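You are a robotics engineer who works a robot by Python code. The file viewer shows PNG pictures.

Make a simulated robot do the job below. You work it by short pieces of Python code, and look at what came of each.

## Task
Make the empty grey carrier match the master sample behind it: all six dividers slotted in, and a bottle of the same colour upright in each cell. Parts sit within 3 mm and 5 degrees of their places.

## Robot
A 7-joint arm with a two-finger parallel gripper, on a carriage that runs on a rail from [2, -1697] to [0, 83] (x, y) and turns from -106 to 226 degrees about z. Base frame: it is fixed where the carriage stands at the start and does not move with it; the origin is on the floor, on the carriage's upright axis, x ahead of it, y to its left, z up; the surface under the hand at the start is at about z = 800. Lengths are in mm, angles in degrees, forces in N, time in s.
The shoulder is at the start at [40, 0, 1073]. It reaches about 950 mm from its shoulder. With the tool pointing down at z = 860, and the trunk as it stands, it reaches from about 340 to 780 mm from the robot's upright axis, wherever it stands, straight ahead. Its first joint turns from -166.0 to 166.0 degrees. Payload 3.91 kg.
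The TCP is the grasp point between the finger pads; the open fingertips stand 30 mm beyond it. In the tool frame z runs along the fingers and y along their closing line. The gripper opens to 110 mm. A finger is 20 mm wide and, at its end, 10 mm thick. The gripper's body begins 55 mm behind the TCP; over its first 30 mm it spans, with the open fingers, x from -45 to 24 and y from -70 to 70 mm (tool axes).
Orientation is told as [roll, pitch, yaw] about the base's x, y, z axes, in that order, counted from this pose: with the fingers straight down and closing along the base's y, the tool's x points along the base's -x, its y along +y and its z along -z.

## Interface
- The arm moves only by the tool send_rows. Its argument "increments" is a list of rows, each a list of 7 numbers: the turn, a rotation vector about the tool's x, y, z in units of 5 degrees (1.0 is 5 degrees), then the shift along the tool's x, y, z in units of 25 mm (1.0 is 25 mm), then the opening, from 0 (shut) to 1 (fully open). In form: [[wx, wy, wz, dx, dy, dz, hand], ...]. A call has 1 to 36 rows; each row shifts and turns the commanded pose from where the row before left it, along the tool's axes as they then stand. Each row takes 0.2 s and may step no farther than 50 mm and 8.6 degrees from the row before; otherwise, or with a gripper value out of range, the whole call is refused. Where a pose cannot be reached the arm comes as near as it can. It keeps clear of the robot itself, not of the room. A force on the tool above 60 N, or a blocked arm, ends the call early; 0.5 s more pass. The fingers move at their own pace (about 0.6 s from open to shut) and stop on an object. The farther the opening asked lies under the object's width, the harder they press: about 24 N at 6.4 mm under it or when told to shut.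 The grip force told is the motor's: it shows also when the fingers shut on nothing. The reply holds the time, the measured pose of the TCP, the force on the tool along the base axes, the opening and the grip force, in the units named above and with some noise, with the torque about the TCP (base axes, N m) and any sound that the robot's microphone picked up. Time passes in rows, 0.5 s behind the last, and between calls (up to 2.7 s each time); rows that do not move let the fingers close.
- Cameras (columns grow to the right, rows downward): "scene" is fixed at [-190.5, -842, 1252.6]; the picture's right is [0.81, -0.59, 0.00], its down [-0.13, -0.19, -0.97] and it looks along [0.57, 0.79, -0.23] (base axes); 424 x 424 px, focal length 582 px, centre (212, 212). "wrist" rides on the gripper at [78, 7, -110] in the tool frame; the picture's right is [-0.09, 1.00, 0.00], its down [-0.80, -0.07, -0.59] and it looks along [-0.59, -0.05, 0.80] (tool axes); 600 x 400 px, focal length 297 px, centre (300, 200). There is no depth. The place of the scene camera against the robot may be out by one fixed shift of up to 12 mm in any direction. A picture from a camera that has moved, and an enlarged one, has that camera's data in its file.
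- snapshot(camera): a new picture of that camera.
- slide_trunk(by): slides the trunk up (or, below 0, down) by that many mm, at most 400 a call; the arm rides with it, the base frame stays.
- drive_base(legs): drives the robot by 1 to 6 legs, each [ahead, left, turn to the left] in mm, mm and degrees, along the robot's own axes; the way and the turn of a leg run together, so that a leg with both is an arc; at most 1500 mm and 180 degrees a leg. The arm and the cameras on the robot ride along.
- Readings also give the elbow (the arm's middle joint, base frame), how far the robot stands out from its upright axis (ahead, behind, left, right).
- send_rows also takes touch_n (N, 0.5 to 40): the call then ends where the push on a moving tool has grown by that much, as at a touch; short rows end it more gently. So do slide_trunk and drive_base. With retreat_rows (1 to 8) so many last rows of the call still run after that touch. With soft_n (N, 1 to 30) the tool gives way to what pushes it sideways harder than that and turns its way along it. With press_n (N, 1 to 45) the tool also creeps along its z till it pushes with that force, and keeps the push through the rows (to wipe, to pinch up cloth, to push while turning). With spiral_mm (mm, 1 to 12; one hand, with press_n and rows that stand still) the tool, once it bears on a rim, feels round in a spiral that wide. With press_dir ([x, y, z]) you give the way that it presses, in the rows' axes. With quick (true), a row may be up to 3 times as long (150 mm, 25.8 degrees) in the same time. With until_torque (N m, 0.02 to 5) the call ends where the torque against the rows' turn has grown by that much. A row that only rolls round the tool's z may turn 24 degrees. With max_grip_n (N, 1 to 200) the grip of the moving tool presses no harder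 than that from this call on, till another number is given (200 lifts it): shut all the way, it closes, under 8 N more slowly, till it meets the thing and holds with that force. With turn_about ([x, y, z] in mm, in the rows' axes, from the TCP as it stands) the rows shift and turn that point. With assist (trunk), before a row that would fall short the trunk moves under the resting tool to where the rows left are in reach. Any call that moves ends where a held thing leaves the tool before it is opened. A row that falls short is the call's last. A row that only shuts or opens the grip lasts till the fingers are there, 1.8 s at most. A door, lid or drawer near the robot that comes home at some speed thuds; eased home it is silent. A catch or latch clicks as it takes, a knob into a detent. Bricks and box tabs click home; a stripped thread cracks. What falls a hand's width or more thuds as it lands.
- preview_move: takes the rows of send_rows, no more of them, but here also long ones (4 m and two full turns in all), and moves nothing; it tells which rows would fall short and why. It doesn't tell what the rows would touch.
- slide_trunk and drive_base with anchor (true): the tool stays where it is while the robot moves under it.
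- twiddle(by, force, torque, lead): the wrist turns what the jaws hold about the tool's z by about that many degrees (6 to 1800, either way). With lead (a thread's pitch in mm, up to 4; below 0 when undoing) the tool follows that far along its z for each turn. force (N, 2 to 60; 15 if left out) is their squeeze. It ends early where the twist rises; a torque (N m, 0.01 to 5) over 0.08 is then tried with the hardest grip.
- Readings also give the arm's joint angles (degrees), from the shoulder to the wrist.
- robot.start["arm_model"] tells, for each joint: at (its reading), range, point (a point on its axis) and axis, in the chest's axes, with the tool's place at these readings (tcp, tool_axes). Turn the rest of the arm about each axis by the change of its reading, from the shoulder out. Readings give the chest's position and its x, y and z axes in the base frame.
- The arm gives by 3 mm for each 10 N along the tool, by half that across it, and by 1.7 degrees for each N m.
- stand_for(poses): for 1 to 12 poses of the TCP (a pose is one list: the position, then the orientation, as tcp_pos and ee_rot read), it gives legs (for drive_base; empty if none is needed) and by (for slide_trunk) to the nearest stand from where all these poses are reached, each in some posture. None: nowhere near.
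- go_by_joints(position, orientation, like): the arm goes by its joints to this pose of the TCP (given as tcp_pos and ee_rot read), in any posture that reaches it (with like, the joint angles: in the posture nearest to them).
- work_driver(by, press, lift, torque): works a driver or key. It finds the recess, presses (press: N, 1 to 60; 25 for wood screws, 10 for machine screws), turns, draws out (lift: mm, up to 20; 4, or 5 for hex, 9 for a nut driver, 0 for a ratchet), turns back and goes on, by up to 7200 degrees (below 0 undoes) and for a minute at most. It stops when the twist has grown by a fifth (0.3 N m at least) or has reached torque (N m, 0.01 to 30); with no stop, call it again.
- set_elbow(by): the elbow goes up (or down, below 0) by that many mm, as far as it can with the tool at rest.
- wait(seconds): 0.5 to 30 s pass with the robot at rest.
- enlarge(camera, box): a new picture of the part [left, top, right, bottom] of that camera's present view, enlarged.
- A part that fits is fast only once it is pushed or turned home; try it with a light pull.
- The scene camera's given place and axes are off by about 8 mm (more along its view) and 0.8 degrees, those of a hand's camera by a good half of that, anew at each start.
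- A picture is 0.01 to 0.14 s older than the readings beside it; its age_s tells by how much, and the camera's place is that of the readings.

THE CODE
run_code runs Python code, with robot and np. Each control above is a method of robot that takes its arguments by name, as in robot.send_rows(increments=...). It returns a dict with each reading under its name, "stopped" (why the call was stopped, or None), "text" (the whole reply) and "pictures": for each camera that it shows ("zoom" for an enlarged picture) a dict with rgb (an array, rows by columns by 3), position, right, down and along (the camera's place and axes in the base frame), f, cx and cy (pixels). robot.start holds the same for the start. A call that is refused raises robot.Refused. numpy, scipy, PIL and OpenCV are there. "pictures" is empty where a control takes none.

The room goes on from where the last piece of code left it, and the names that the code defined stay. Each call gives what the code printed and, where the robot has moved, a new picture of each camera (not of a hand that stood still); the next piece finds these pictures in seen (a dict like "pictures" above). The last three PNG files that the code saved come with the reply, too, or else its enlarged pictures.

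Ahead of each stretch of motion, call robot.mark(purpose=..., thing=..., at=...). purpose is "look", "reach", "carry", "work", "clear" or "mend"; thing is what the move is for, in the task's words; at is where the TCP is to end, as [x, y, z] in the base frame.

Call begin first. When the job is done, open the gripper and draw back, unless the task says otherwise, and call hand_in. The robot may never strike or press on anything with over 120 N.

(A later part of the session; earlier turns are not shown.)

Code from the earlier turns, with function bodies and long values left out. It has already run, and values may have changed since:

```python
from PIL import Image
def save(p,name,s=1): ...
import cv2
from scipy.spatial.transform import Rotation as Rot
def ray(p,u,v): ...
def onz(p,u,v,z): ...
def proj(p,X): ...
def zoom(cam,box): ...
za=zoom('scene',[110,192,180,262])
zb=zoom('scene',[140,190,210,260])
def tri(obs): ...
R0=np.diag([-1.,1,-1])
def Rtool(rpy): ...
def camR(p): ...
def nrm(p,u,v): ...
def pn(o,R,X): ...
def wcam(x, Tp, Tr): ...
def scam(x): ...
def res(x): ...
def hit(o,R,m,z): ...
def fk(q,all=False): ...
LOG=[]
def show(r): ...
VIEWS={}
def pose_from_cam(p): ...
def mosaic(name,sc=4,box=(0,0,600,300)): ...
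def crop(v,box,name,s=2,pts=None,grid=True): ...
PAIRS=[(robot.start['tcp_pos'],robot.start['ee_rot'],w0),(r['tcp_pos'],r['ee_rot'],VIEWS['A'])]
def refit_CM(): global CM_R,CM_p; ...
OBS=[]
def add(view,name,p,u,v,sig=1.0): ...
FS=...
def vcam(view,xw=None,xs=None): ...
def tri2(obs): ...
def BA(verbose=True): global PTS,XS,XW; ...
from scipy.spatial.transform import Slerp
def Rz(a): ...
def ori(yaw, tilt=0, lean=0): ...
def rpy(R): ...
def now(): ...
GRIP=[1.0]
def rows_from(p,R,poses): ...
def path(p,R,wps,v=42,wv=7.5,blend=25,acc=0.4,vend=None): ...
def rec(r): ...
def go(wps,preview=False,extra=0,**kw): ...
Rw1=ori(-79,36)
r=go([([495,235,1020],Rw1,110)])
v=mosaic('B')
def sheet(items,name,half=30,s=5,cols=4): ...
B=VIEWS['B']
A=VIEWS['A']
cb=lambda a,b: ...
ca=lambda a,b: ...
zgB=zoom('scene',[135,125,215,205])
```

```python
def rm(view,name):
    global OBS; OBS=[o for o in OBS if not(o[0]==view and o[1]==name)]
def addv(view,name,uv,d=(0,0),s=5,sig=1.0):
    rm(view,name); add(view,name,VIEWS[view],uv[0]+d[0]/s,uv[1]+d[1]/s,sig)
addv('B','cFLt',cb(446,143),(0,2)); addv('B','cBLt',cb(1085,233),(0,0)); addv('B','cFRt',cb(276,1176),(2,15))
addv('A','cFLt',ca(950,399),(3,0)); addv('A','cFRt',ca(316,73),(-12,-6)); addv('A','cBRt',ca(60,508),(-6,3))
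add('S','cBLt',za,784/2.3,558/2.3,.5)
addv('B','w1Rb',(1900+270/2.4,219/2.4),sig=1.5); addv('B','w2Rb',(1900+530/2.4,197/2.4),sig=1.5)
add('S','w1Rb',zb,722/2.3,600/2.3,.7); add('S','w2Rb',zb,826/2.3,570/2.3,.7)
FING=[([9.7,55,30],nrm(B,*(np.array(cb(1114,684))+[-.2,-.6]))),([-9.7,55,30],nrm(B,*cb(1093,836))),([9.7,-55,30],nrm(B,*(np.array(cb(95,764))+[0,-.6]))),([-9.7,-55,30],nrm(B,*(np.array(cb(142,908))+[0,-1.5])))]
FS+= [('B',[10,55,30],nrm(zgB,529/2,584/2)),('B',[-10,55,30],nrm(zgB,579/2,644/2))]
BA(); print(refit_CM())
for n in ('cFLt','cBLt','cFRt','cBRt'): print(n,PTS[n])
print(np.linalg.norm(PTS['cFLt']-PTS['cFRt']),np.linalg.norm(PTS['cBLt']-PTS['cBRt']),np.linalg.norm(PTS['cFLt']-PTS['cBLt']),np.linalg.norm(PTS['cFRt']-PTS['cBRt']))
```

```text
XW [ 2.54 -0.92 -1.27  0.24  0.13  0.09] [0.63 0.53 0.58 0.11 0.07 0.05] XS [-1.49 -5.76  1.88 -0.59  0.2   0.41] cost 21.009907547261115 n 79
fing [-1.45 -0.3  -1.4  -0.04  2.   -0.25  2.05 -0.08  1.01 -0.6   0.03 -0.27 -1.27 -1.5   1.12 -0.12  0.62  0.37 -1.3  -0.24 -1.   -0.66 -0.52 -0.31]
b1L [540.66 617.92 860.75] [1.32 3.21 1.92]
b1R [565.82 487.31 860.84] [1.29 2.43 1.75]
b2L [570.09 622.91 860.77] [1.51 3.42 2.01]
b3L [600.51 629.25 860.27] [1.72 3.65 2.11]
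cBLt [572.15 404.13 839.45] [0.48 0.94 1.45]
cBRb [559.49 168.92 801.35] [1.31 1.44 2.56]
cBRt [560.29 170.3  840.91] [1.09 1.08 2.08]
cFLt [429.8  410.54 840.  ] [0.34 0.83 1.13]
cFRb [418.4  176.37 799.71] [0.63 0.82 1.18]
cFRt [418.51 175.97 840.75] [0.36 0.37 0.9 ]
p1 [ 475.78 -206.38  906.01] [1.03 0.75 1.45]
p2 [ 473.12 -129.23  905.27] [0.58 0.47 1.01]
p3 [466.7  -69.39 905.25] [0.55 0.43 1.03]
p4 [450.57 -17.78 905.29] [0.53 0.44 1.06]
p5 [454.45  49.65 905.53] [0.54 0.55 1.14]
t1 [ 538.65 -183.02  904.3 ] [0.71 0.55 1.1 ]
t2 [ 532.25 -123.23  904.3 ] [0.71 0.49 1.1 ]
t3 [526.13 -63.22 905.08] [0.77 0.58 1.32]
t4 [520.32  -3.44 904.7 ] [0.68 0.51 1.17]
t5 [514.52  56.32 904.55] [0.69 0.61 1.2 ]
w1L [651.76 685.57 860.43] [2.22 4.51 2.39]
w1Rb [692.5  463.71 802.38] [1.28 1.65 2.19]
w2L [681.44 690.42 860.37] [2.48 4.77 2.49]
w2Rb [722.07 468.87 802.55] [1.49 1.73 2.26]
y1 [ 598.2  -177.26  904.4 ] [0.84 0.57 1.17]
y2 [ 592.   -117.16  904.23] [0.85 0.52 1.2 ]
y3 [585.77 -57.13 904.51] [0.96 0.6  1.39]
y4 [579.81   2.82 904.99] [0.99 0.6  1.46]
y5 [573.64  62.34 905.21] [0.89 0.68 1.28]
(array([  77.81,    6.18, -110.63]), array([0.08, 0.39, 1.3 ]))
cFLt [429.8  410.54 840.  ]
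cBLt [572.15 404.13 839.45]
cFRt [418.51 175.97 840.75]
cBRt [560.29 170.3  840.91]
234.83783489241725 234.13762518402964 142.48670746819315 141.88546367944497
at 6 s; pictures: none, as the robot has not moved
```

```python
def go(wps,preview=False,extra=0,**kw):
    pk={k:kw.pop(k) for k in ('v','wv','blend','acc') if k in kw}
    p,R=now(); ps=path(p,R,wps,**pk); ps+= [ps[-1]]*extra
    rows=rows_from(p,R,ps)
    if preview: 
        r=robot.preview_move(increments=rows); print(len(rows),r['text']); return r
    r=robot.send_rows(increments=rows,**kw); GRIP[0]=rows[-1][6]; LOG.append(r); show(r)
    pw=robot.snapshot(camera='wrist')['pictures']['wrist'];PAIRS.append((r['tcp_pos'],r['ee_rot'],{k:v for k,v in pw.items() if k!='rgb'}))
    q,Q=pose_from_cam(pw); print('  rows',len(rows),'cam-pose',q,rpy(Q),'err',q-ps[-1][0],Rot.from_matrix(Q@ps[-1][1].T).as_rotvec(degrees=True))
    return r
PAIRS.append((r['tcp_pos'],r['ee_rot'],{k:v for k,v in B.items() if k!='rgb'}))
Rw1=ori(-79.6,40)
go([([680,542,950],Rw1,17)],preview=True)
go([([680,542,950],Rw1,17),([680,542,863],Rw1,17)],preview=True)
r=go([([680,542,950],Rw1,17)]); print(r['text'])
v=mosaic('C')
crop(v,(400,0,1700,1100),'a.png',1.0)
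```

```text
11 every row is in reach
13 every row is in reach
t 9.1 tcp [678.2, 543.6, 949.4] rot [0.0, 40.0, -79.4] F [0.7, 0.2, 0.3] Tq [-0.02, 0.01, 0.03] w 16.8 g 0.1 stopped None
  rows 11 cam-pose [677.87 543.35 948.88] [ -0.05  39.86 -79.45] err [-2.13  1.35 -1.12] [-0.14  0.02  0.19]
t: 9.1
tcp_pos: [678.2, 543.6, 949.4]
ee_rot: [0.0, 40.0, -79.4]
wrist_force: [0.7, 0.2, 0.3]
wrist_torque: [-0.02, 0.01, 0.03]
width: 16.8
grasp_force: 0.1
joint angles: [-0.2, 73.5, -4.3, 28.8, 45.2, 72.2, 92.2]
elbow: [375.6, 264.7, 1145.4]
joints allow a turn about the tool's z of: [80.0, -270.0]
trunk travel left (down, up): [-518.0, 72.0]
robot x, y, heading: [-1.2, 87.7, 25.7]
stands out: [859.0, 973.0, 242.0, 1847.0]
chest position: [-0.3, 87.3, 1073.6]
chest axes: [[0.9001, 0.4358, 0.0], [-0.4358, 0.9001, 0.0], [0.0, 0.0, 1.0]]
C 1186.5 [677.87 543.35 948.88] [ -0.05  39.86 -79.45]
at 9 s; pictures: scene, wrist, a.png
```

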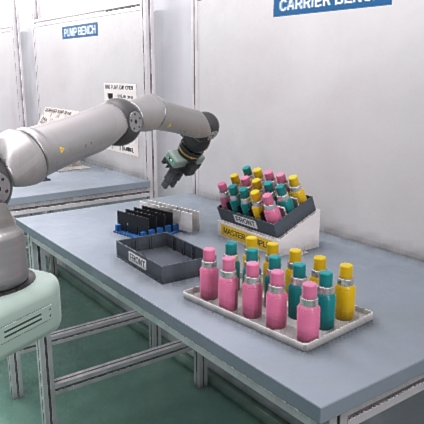

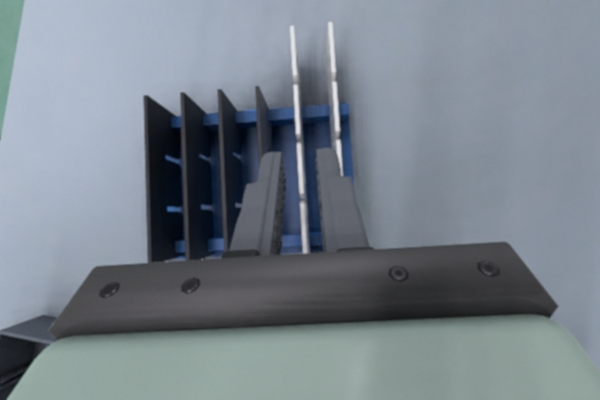

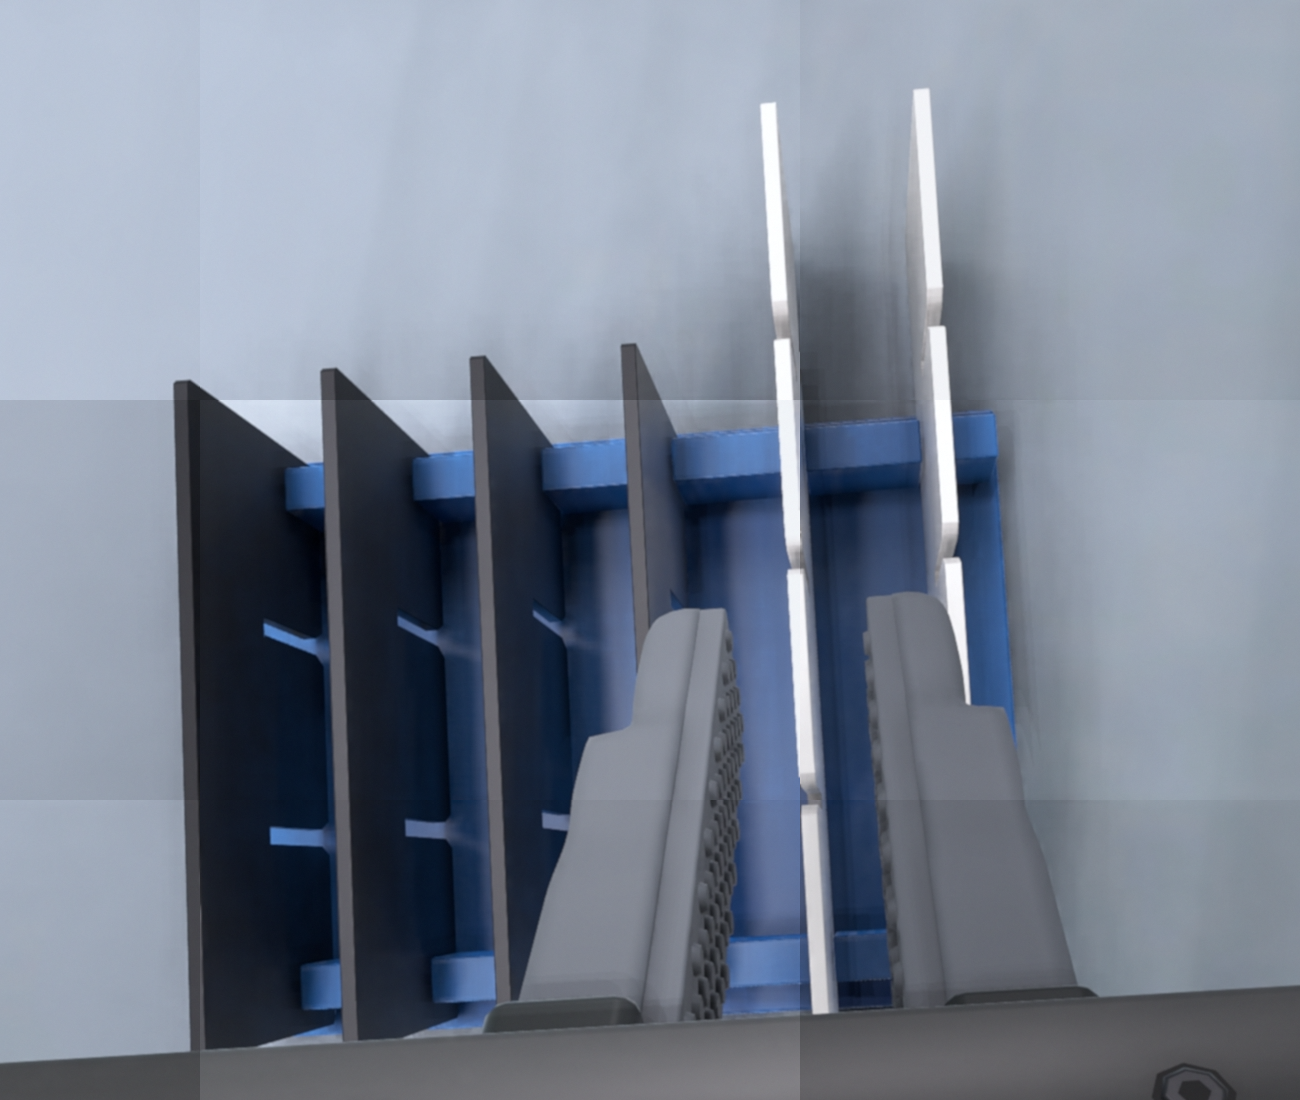

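```python
C=VIEWS['C']
zc1=zoom('wrist',[262,85,362,152]); 
g=zc1['rgb'].astype(float); g=255*(g/255)**0.7
Image.fromarray(cv2.resize(g.astype(np.uint8),None,fx=2.4,fy=2.4,interpolation=cv2.INTER_CUBIC)).save('b.png')
cc=lambda a,b:(400+a,b)
sheet([(C,cc(768,103),'w1L'),(C,cc(921,89),'w2L'),(C,cc(181,381),'b1L'),(C,cc(328,369),'b2L'),(C,cc(477,356),'b3L'),(C,cc(628,344),'b4L'),(C,cc(724,608),'fL'),(C,cc(868,598),'fR'),(C,cc(790,440),'w1 slot'),(C,cc(815,960),'w1 slot near'),(C,cc(922,430),'w2 slot'),(C,cc(675,450),'b4 slot')],'a.png')
zs=zoom('scene',[145,145,215,215]); save(zs,'c.png',2)
```

```text
at 9 s; pictures: b.png, a.png, c.png
```

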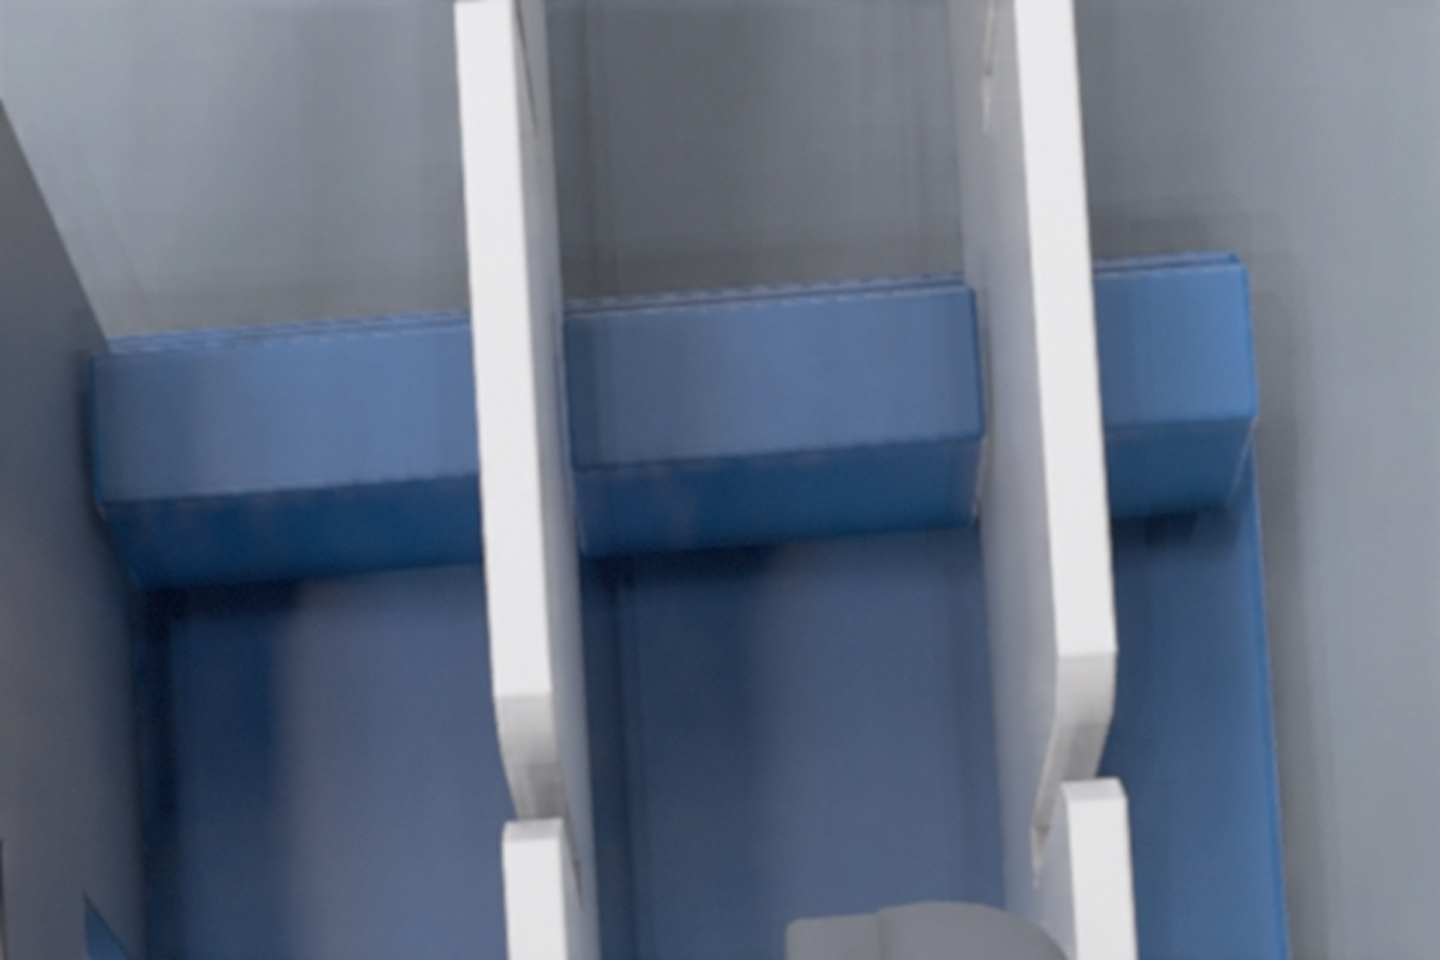

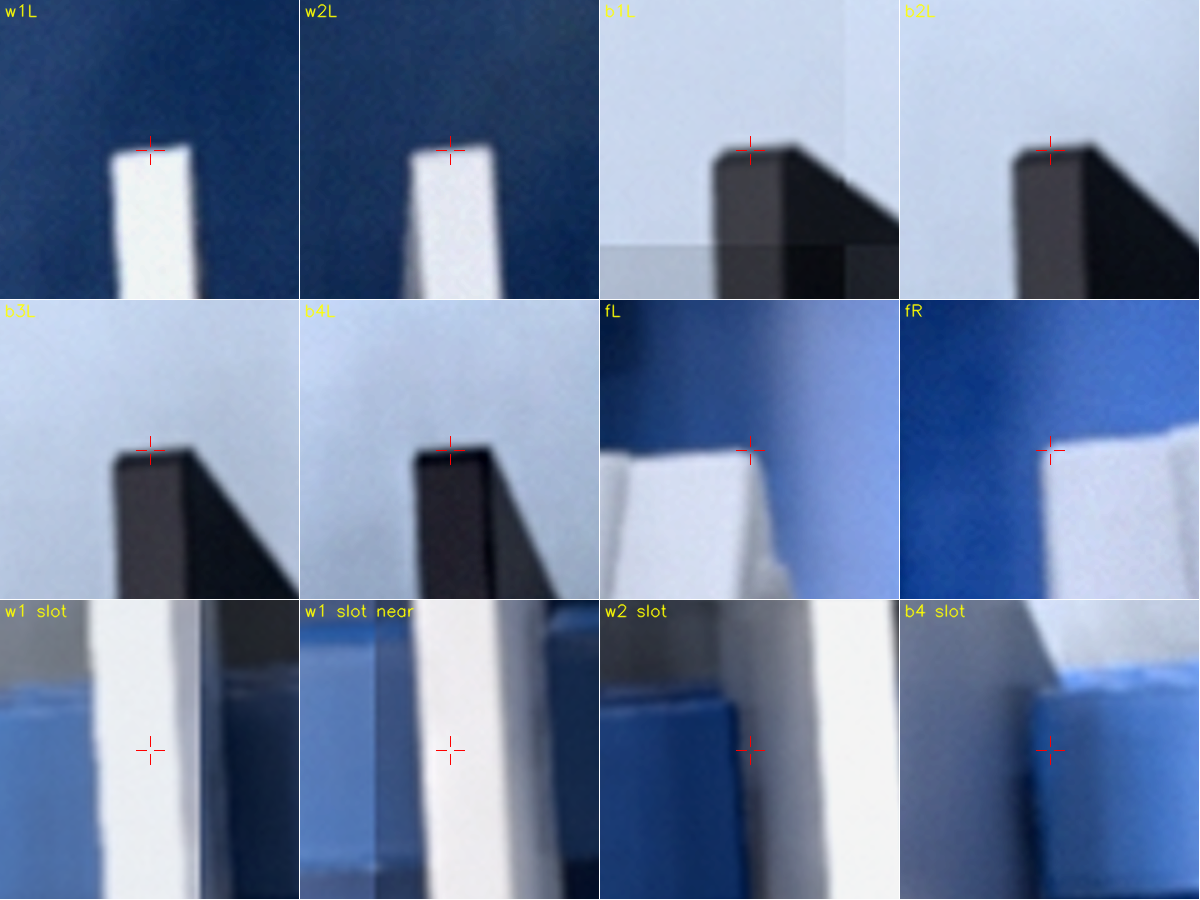

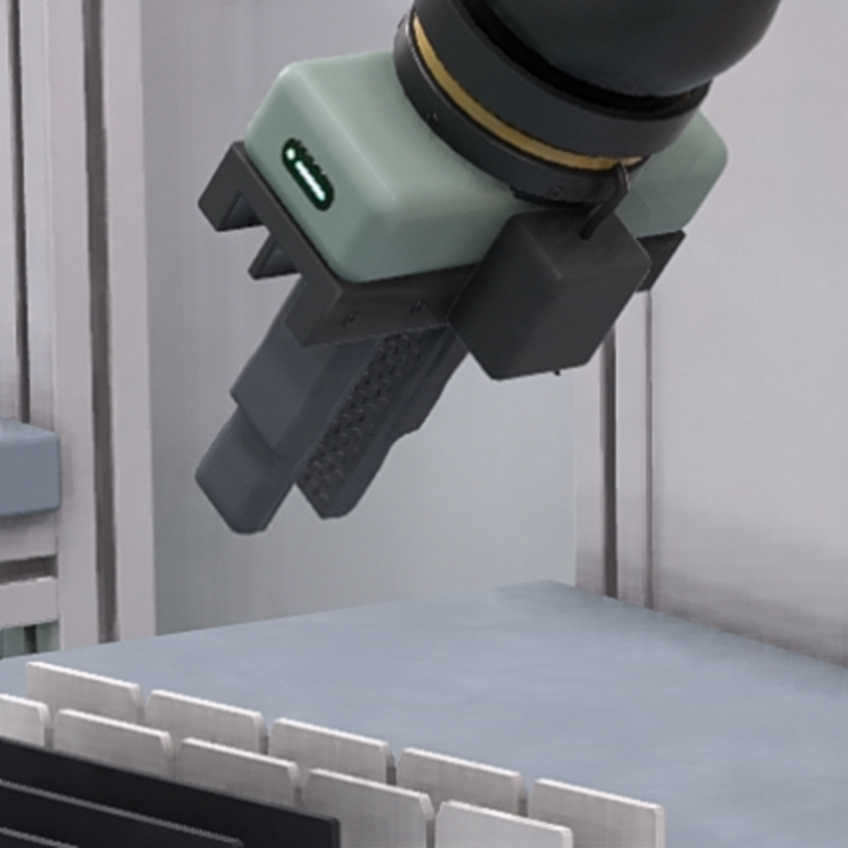

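```python
for k,uv in dict(w1L=(768.3,103),w2L=(921.5,89),b1L=(182,381),b2L=(329,369),b3L=(477.5,356),b4L=(628.5,344)).items(): addv('C',k,cc(*uv))
add('S','b4L',za,446/2.3,185/2.3,.5)
FING=[([9.7,56,30],FING[0][1]),([-9.7,56,30],FING[1][1]),([9.7,-56,30],FING[2][1]),([-9.7,-56,30],FING[3][1]),([9.7,-9.4,30],nrm(C,*cc(725,607.6))),([9.7,9.4,30],nrm(C,*cc(866,596.6)))]
FS=[(w,[X[0]*.97,np.sign(X[1])*56,30],m) for w,X,m in FS]
BA(False); print(refit_CM())
for n in ('cFLt','cBLt','cFRt','cBRt','w1L','w2L','b1L','b2L','b3L','b4L','b1R','w1Rb','w2Rb'): print(n,PTS[n])
def hv(view,uv,z): return hit(*vcam(view),nrm(VIEWS[view],*uv),z)
zt_=np.mean([PTS[n][2] for n in ('w1L','w2L','b1L','b2L','b3L','b4L')]); print(zt_)
for nm,l in dict(w1=[(768.3,103),(779,301),(782,340),(794,552),(795.5,570),(807,773),(809.5,805),(821,1010)],w2=[(921.5,89),(934,288),(937,327),(950,523),(952.5,559)],b1=[(182,381),(197,1045)],b2=[(329,369),(350,1038)],b3=[(477.5,356),(503,1000)],b4=[(628.5,344),(642,640)]).items():
    Q=np.array([hv('C',cc(*u),zt_) for u in l]); d=Q[0]-Q[-1]; print(nm,np.degrees(np.arctan2(d[1],d[0])),np.linalg.norm(Q-Q[0],axis=1),Q[0],Q[-1])
```

```text
XW [ 3.24 -0.65 -1.83  0.12  0.11  0.04] [0.49 0.36 0.5  0.09 0.05 0.05] XS [-0.76 -6.02 -0.96 -0.42  0.17  0.3 ] cost 13.886610565514417 n 94
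fing [-0.44 -0.19 -0.48 -0.1   0.61 -0.13  0.7  -0.15  0.21  0.13  0.36  0.08 -0.07 -0.78 -0.51 -0.59  0.02 -1.67  0.31  0.25  0.09  0.61 -0.06  0.16
 -0.09  0.21  0.07  0.23]
(array([  78.  ,    6.96, -110.14]), array([0.32, 1.03, 1.  ]))
cFLt [429.82 409.89 841.1 ]
cBLt [571.9  403.25 841.13]
cFRt [418.67 175.64 841.71]
cBRt [560.48 170.49 841.51]
w1L [650.06 682.75 863.24]
w2L [679.63 687.99 863.19]
b1L [539.87 616.46 862.75]
b2L [569.37 621.72 862.69]
b3L [598.96 626.99 862.93]
b4L [628.41 632.31 862.6 ]
b1R [565.31 486.48 862.57]
w1Rb [691.33 462.12 804.88]
w2Rb [720.65 467.17 805.19]
862.8998408101064
w1 100.00577386344038 [  0.    40.12  47.94  89.77  93.28 132.37 138.47 176.96] [649.99 682.97 862.9 ] [680.74 508.7  862.9 ]
w2 99.96771261181185 [ 0.   40.09 47.85 86.34 93.32] [679.59 688.21 862.9 ] [695.74 596.3  862.9 ]
b1 99.85694936308492 [  0.   131.04] [539.94 616.41 862.9 ] [562.38 487.3  862.9 ]
b2 99.90055644553384 [  0.   131.23] [569.47 621.64 862.9 ] [592.04 492.36 862.9 ]
b3 99.90458362416784 [  0.   125.77] [598.89 627.03 862.9 ] [620.53 503.14 862.9 ]
b4 99.77731115979728 [ 0.   58.53] [628.46 632.2  862.9 ] [638.4  574.52 862.9 ]
at 9 s; pictures: none, as the robot has not moved
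```

```python
ang=np.radians(99.95); eR=np.array([np.cos(ang),np.sin(ang),0]); nR=np.array([np.sin(ang),-np.cos(ang),0]); ez=np.array([0,0,1.])
W1c=np.array([650.0,682.9,862.9])-112.6*eR; W2c=np.array([679.6,688.1,862.9])-112.6*eR
Rw1=ori(-80.05,40)
G=W1c-15*eR-20*ez; Tg=G-30*Rw1[:,2]
q,Q=now(); print(Tg,(q-Tg)@nR,(q-Tg)@eR)
wr=Tg-205*Rw1[:,2]; print(wr,np.hypot(wr[0]+.3,wr[1]-87.3))
robot.mark(purpose='reach',thing='white long divider',at=Tg.tolist())
r=go([(Tg+[0,0,40],Rw1,15),(Tg,Rw1,15,22)],v=30)
v=mosaic('D',box=(150,0,450,300)); crop(v,(600,0,1800,1100),'a.png',1.0)
q,Q=now(); print((q-Tg)@nR,(q-Tg)@eR)
```

```text
[675.38 538.23 865.88] 3.396565788857104 4.760258016223528
[ 698.15  408.44 1022.92] 768.7383756513511
t 10.4 tcp [676.2, 539.5, 869.0] rot [0.1, 40.1, -79.8] F [-0.4, 0.8, 0.3] Tq [0.02, -0.02, 0.01] w 14.9 g 0.2 stopped None
  rows 5 cam-pose [676.37 538.89 868.19] [  0.05  40.01 -79.82] err [0.99 0.66 2.31] [ 0.02 -0.04  0.19]
D 1186.5 [676.37 538.89 868.19] [  0.05  40.01 -79.82]
1.0930113589819086 0.48052521576624685
at 10 s; pictures: scene, wrist, a.png
```

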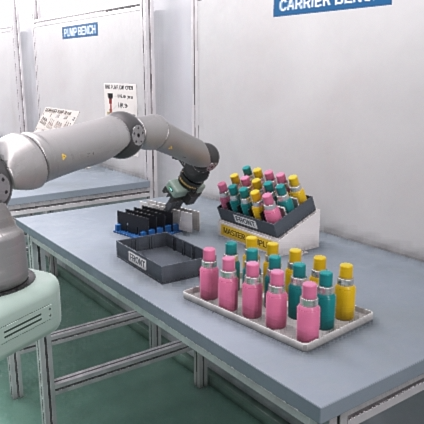

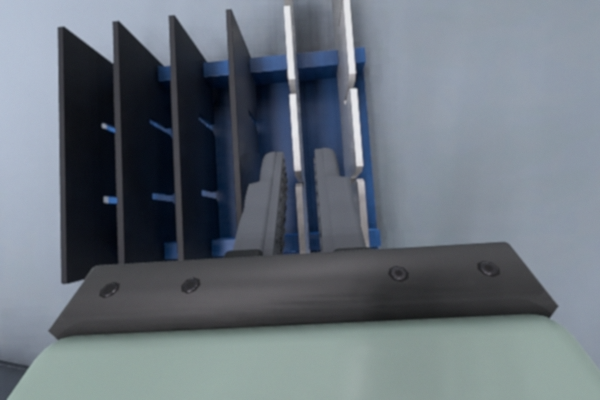

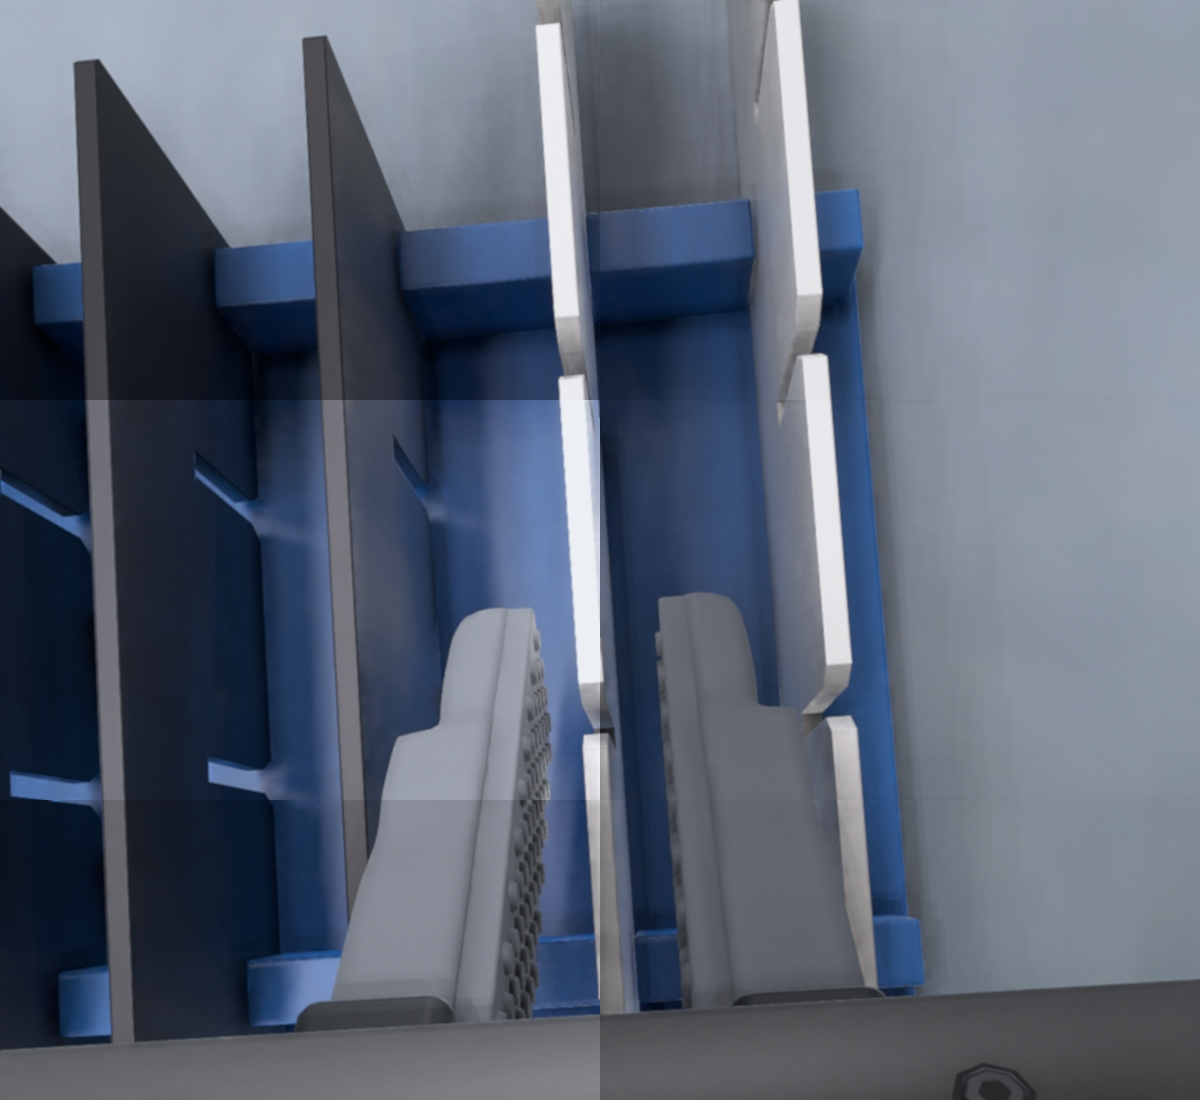

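```python
q,Q=now(); print(q,rpy(Q))
D=VIEWS['D']; cd=lambda a,b:(600+a,b)
for k,uv in dict(b3L=(86.5,61),b4L=(314.5,37.5)).items(): addv('D',k,cd(*uv))
for k,(u1,u2) in dict(w1s1=((782,340),(548.5,24)),w1s2=((795.5,570),(571,376)),w1s3=((809.5,805),(596,735)),w2s2=((952.5,559),(815,354))).items():
    addv('C',k,cc(*u1)); addv('D',k,cd(*u2))
BA(False)
for n in ('cFLt','cBLt','cFRt','cBRt','w1L','w2L','b1L','b3L','b4L','w1s1','w1s2','w1s3','w2s2'): print(n,PTS[n],(PTS[n]-W1c)@nR,(PTS[n]-W1c)@eR)
for u in [(548.5,24),(567.5,317),(571,376),(591,683),(596,735)]:
    X=hv('D',cd(*u),862.9); print(X,D['Tr'].T@(X-D['Tp']))
```

```text
[676.37 538.89 868.19] [  0.05  40.01 -79.82]
XW [ 3.57 -0.48 -1.77  0.09  0.1   0.02] [0.46 0.32 0.5  0.08 0.04 0.04] XS [-0.56 -5.98 -0.76 -0.44  0.15  0.27] cost 16.12875497592965 n 102
fing [-0.56 -0.07 -0.6  -0.03  0.63 -0.02  0.74 -0.09  0.15  0.25  0.28  0.2  -0.12 -0.66 -0.56 -0.5  -0.   -1.45  0.37  0.19  0.15  0.54  0.04  0.17
  0.03 -0.03  0.19 -0.  ]
cFLt [429.72 410.25 840.66] -264.08232661128034 -117.89020972176813
cBLt [571.99 403.66 840.72] -125.08788328986499 -148.96130386139754
cFRt [418.6  175.66 841.46] -315.56739699648017 -347.02232687209613
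cBRt [560.37 170.48 841.48] -176.82237985808283 -376.6255919336877
w1L [649.99 683.26 862.82] 0.05504245146971467 112.95409391390565
w2L [679.62 688.53 862.76] 30.15068559286109 113.02750584634086
b1L [539.64 616.73 862.45] -120.12972948323323 66.49534555881563
b3L [598.72 627.32 862.11] -60.115125819226705 66.71622998378098
b4L [628.22 632.79 861.76] -30.111832624470868 67.00621573931498
w1s1 [658.32 636.3  862.23] 0.1416475995564605 65.26427792535485
w1s2 [665.92 592.23 859.25] 0.013220317269204397 20.53893341156692
w1s3 [673.95 547.11 857.32] 0.13036821168925508 -25.28863621249077
w2s2 [696.12 597.1  860.63] 30.598693165698325 20.12199957721478
[658.47 635.82 862.9 ] [72.09 -0.56 67.42]
[665.1  598.14 862.9 ] [42.79 -0.67 42.83]
[666.37 590.7  862.9 ] [37.01 -0.73 37.98]
[673.06 552.78 862.9 ] [ 7.52 -0.82 13.22]
[674.37 546.5  862.9 ] [ 2.61 -0.64  9.1 ]
at 10 s; pictures: none, as the robot has not moved
```

```python
def step(dbase=(0,0,0),wbase=(0,0,0),R=None,h=None):
    if R is None: R=now()[1]
    return [float(a) for a in (*(R.T@np.array(wbase,float)/5),*(R.T@np.array(dbase,float)/25),GRIP[0] if h is None else h)]
def send(rows,**kw):
    r=robot.send_rows(increments=rows,**kw); GRIP[0]=rows[-1][6]; LOG.append(r); show(r)
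    pw=robot.snapshot(camera='wrist')['pictures']['wrist'];PAIRS.append((r['tcp_pos'],r['ee_rot'],{k:v for k,v in pw.items() if k!='rgb'}))
    q,Q=pose_from_cam(pw); print('  cam-pose',q,rpy(Q), [l for l in r['text'].split('\n') if 'sound' in l.lower() or 'heard' in l.lower() or 'mean' in l.lower()]); return r
r=send([step(-0.7*nR-1*ez,h=10/110),step(h=0),step(h=0)]); print(r['text'])
v=mosaic('D2',box=(150,0,450,300)); crop(v,(600,0,1800,1100),'a.png',1.0)
```

```text
t 11.1 tcp [675.2, 538.3, 868.1] rot [0.1, 40.1, -79.8] F [0.0, -1.3, -0.4] Tq [-0.02, -0.02, -0.01] w 2.3 g 23.9 stopped None
  cam-pose [674.43 537.95 866.7 ] [  0.1   40.07 -79.86] ['mean force: [0.87, 0.34, 0.16]']
t: 11.1
tcp_pos: [675.2, 538.3, 868.1]
ee_rot: [0.1, 40.1, -79.8]
wrist_force: [0.0, -1.3, -0.4]
mean force: [0.87, 0.34, 0.16]
wrist_torque: [-0.02, -0.02, -0.01]
width: 2.3
grasp_force: 23.9
joint angles: [0.4, 77.5, -2.6, 33.8, 46.2, 65.2, 86.0]
elbow: [376.9, 264.9, 1117.3]
joints allow a turn about the tool's z of: [90.0, -270.0]
trunk travel left (down, up): [-518.0, 72.0]
robot x, y, heading: [-1.2, 87.8, 25.7]
stands out: [853.0, 973.0, 242.0, 1847.0]
chest position: [-0.3, 87.4, 1073.6]
chest axes: [[0.9001, 0.4357, 0.0], [-0.4357, 0.9001, 0.0], [0.0, 0.0, 1.0]]
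D2 1186.5 [674.43 537.95 866.7 ] [  0.1   40.07 -79.86]
at 11 s; pictures: scene, wrist, a.png
```

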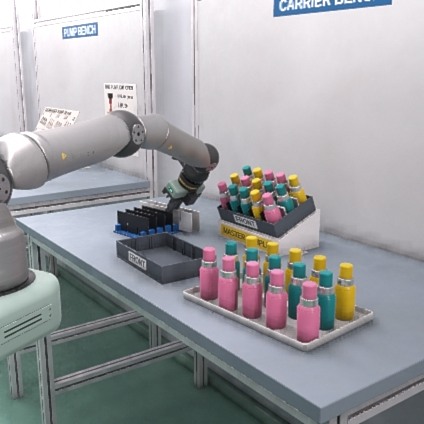

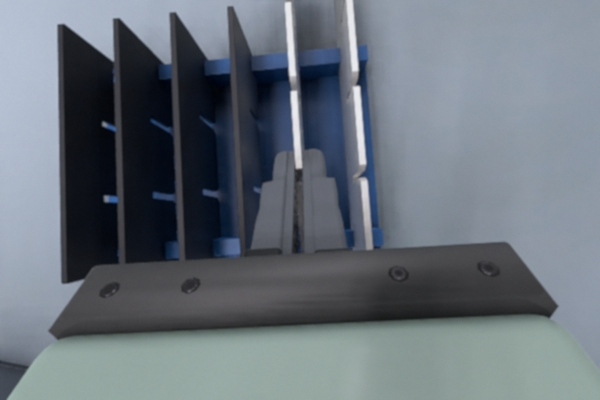

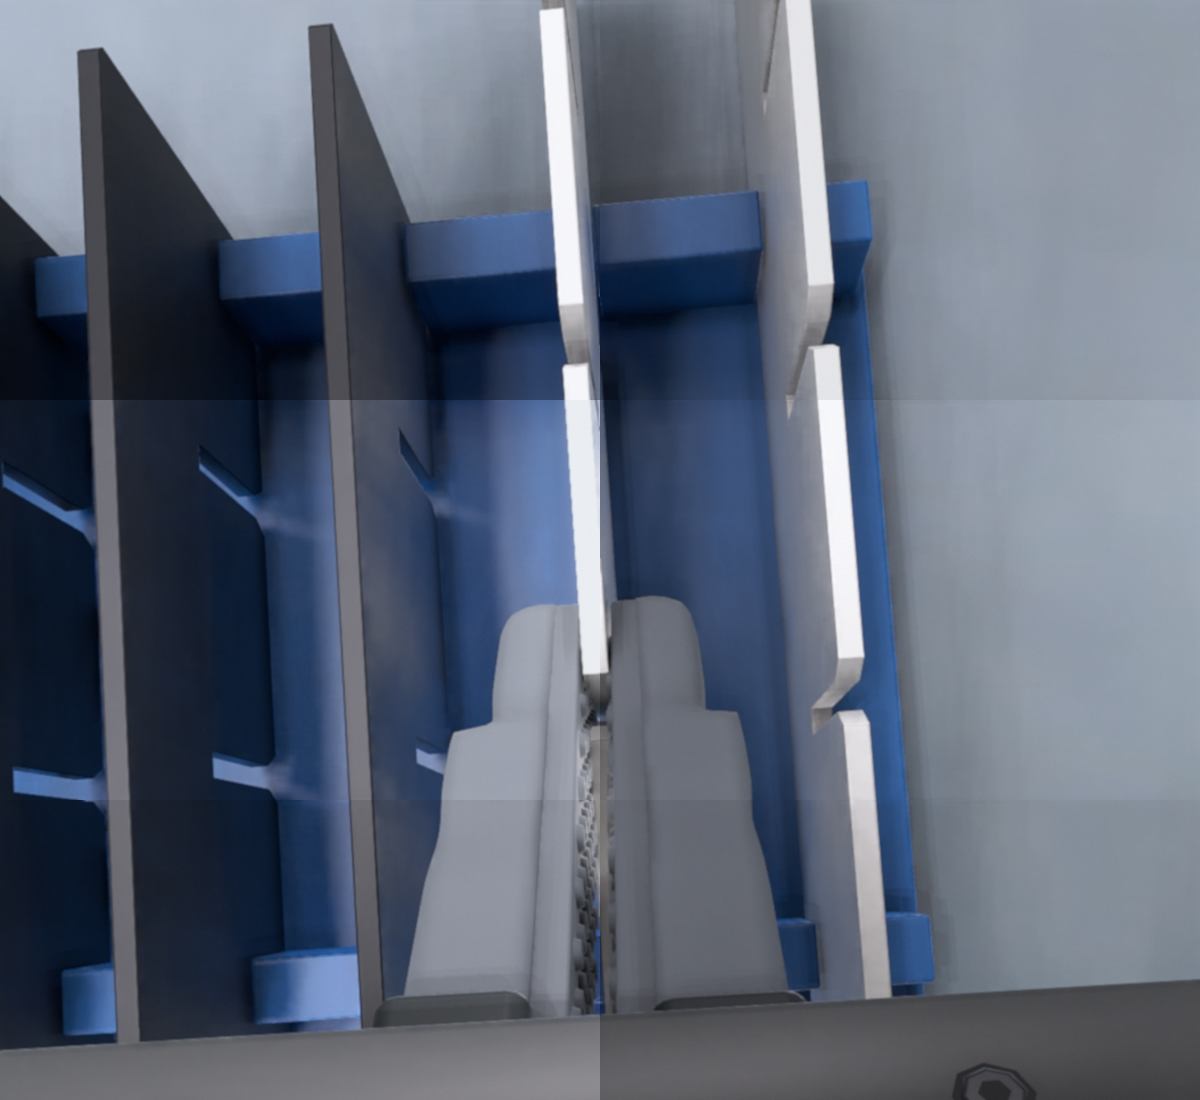

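```python
ribs=dict(far=[(640,192),(672,197),(846,221),(880,226)],near=[(474,1189),(507,1194)],front=[(437,346),(432,381),(403,550),(397,584),(370,753),(364,787),(336,956),(330,990)],back=[(1026,433),(1020,468),(990,641),(985,676),(955,848),(950,884),(920,1056),(915,1090)])
Cc=np.array([495.17,290.01,841.0]); cy=-2.7
for k,l in ribs.items():
    print(k,[np.round(Rz(cy).T@(hv('B',cb(*u),840)-Cc),1)[:2].tolist() for u in l])
for u in [(446,143.4),(1085,233),(276.5,1179),(456,157),(1072,246),(292,1168)]: print(Rz(cy).T@(hv('B',cb(*u),841)-Cc))
crop(B,(1180,110,1480,290),'a.png',4); crop(B,(980,250,1160,560),'b.png',3.5)
D2=VIEWS['D2']
for k,u1,u2 in (('b3L',(86.5,61),(90.5,49)),('b4L',(314.5,37.5),(320.5,25.5))):
    print(k,hv('D',cd(*u1),862.5),hv('D2',cd(*u2),862.5))
```

```text
far [[-26.4, 112.8], [-19.2, 112.7], [19.7, 112.8], [27.3, 112.7]]
near [[-26.5, -112.7], [-19.0, -112.5]]
front [[-65.8, 72.6], [-65.6, 64.7], [-65.9, 26.4], [-66.0, 18.7], [-65.9, -19.8], [-66.0, -27.5], [-66.0, -66.1], [-66.1, -73.9]]
back [[66.3, 72.5], [66.3, 64.8], [66.2, 26.3], [66.4, 18.6], [66.3, -19.8], [66.5, -27.8], [66.4, -66.4], [66.6, -74.0]]
[-70.96 116.92   0.  ]
[ 71.43 116.92   0.  ]
[ -70.97 -118.03    0.  ]
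[-68.23 114.24   0.  ]
[ 69.14 113.74   0.  ]
[ -67.89 -114.96    0.  ]
b3L [598.98 626.96 862.5 ] [598.28 626.8  862.5 ]
b4L [628.51 632.22 862.5 ] [627.8  631.98 862.5 ]
at 11 s; pictures: a.png, b.png
```

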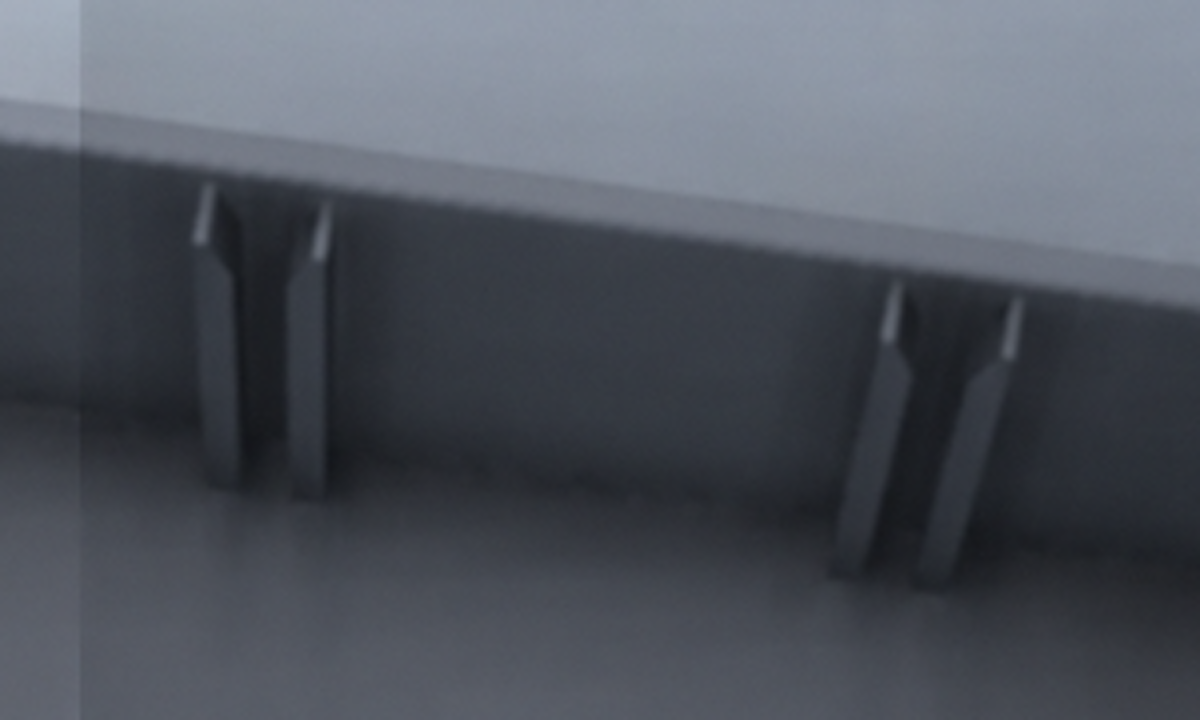

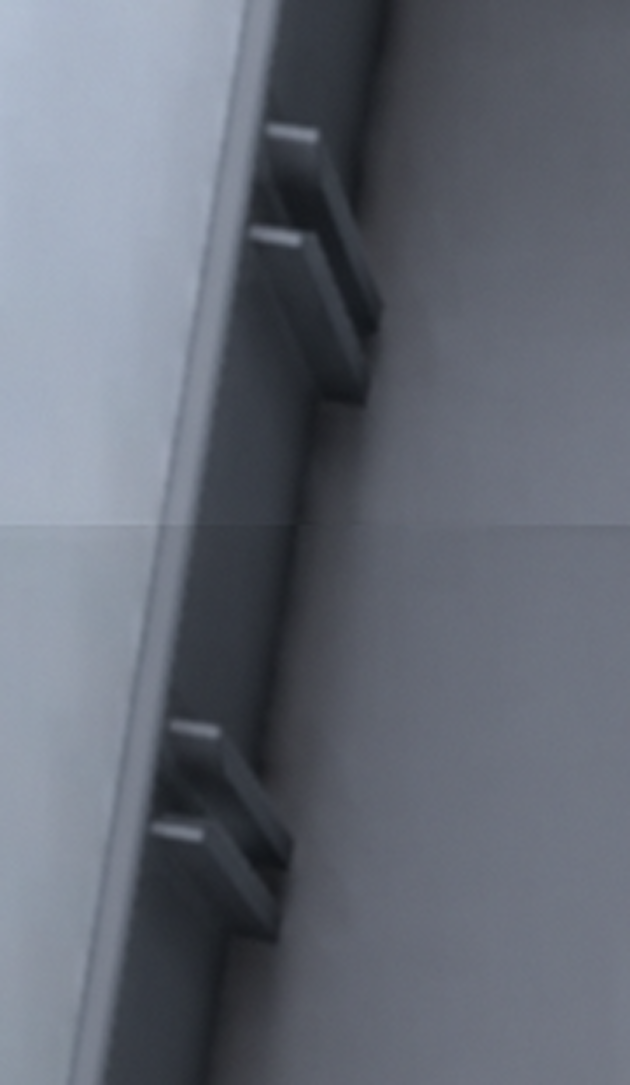

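```python
Cc=Cc+Rz(cy)@[0.25,-0.6,0]; PIT=46.1
# divider in hand (tool frame), from the picture at the grasp
sp=[hv('D2',cd(*u),862.0) for u in [(552,10),(570.5,305),(575.5,365),(595,675)]]
print([np.round((x-W1c)@eR,2) for x in sp])
s2=(sp[1]+sp[2])/2; ctr=s2-PIT/2*eR
HP=D2['Tr'].T@(ctr-D2['Tp']); print('plate centre/top in tool',HP,'plate dir',D2['Tr'].T@eR)
HP[1]=0
Rp=ori(-92.7,40.07)
def cw(x,y,z): return np.r_[(Cc+Rz(cy)@[x,y,0])[:2],z]
Th=cw(PIT/2,0,841+7+56)-Rp@HP; print(Th)
q,Q=now()
robot.mark(purpose='carry',thing='white long divider',at=(cw(PIT/2,0,860)-Rp@HP).tolist())
up=q+[0,0,72]; mid=Th+0.15*(up-Th); mid[2]=up[2]
wps=[(q+[0,0,24],Q,0,12),(up,Q,0,30),(mid,Rp,0,40),(Th,Rp,0,22)]
go(wps,preview=True,blend=18)
r=go(wps,blend=18)
v=mosaic('E'); crop(v,(400,0,1700,1100),'a.png',1.0)
zs=zoom('scene',[125,200,205,280]); save(zs,'b.png',2.4)
```

```text
[np.float64(65.61), np.float64(27.16), np.float64(19.49), np.float64(-19.28)]
plate centre/top in tool [23.5  -0.16 25.91] plate dir [0.77 0.   0.64]
[516.78 253.69 908.7 ]
15 every row is in reach
t 14.6 tcp [515.6, 252.4, 907.8] rot [0.1, 40.1, -92.7] F [-1.0, 0.2, -0.5] Tq [0.01, 0.03, 0.01] w 2.3 g 23.6 stopped None
  rows 15 cam-pose [517.59 252.55 908.12] [  0.07  40.16 -92.78] err [ 0.8  -1.14 -0.58] [ 0.08 -0.06 -0.12]
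E 1186.5 [517.59 252.55 908.12] [  0.07  40.16 -92.78]
at 15 s; pictures: scene, wrist, a.png, b.png
```

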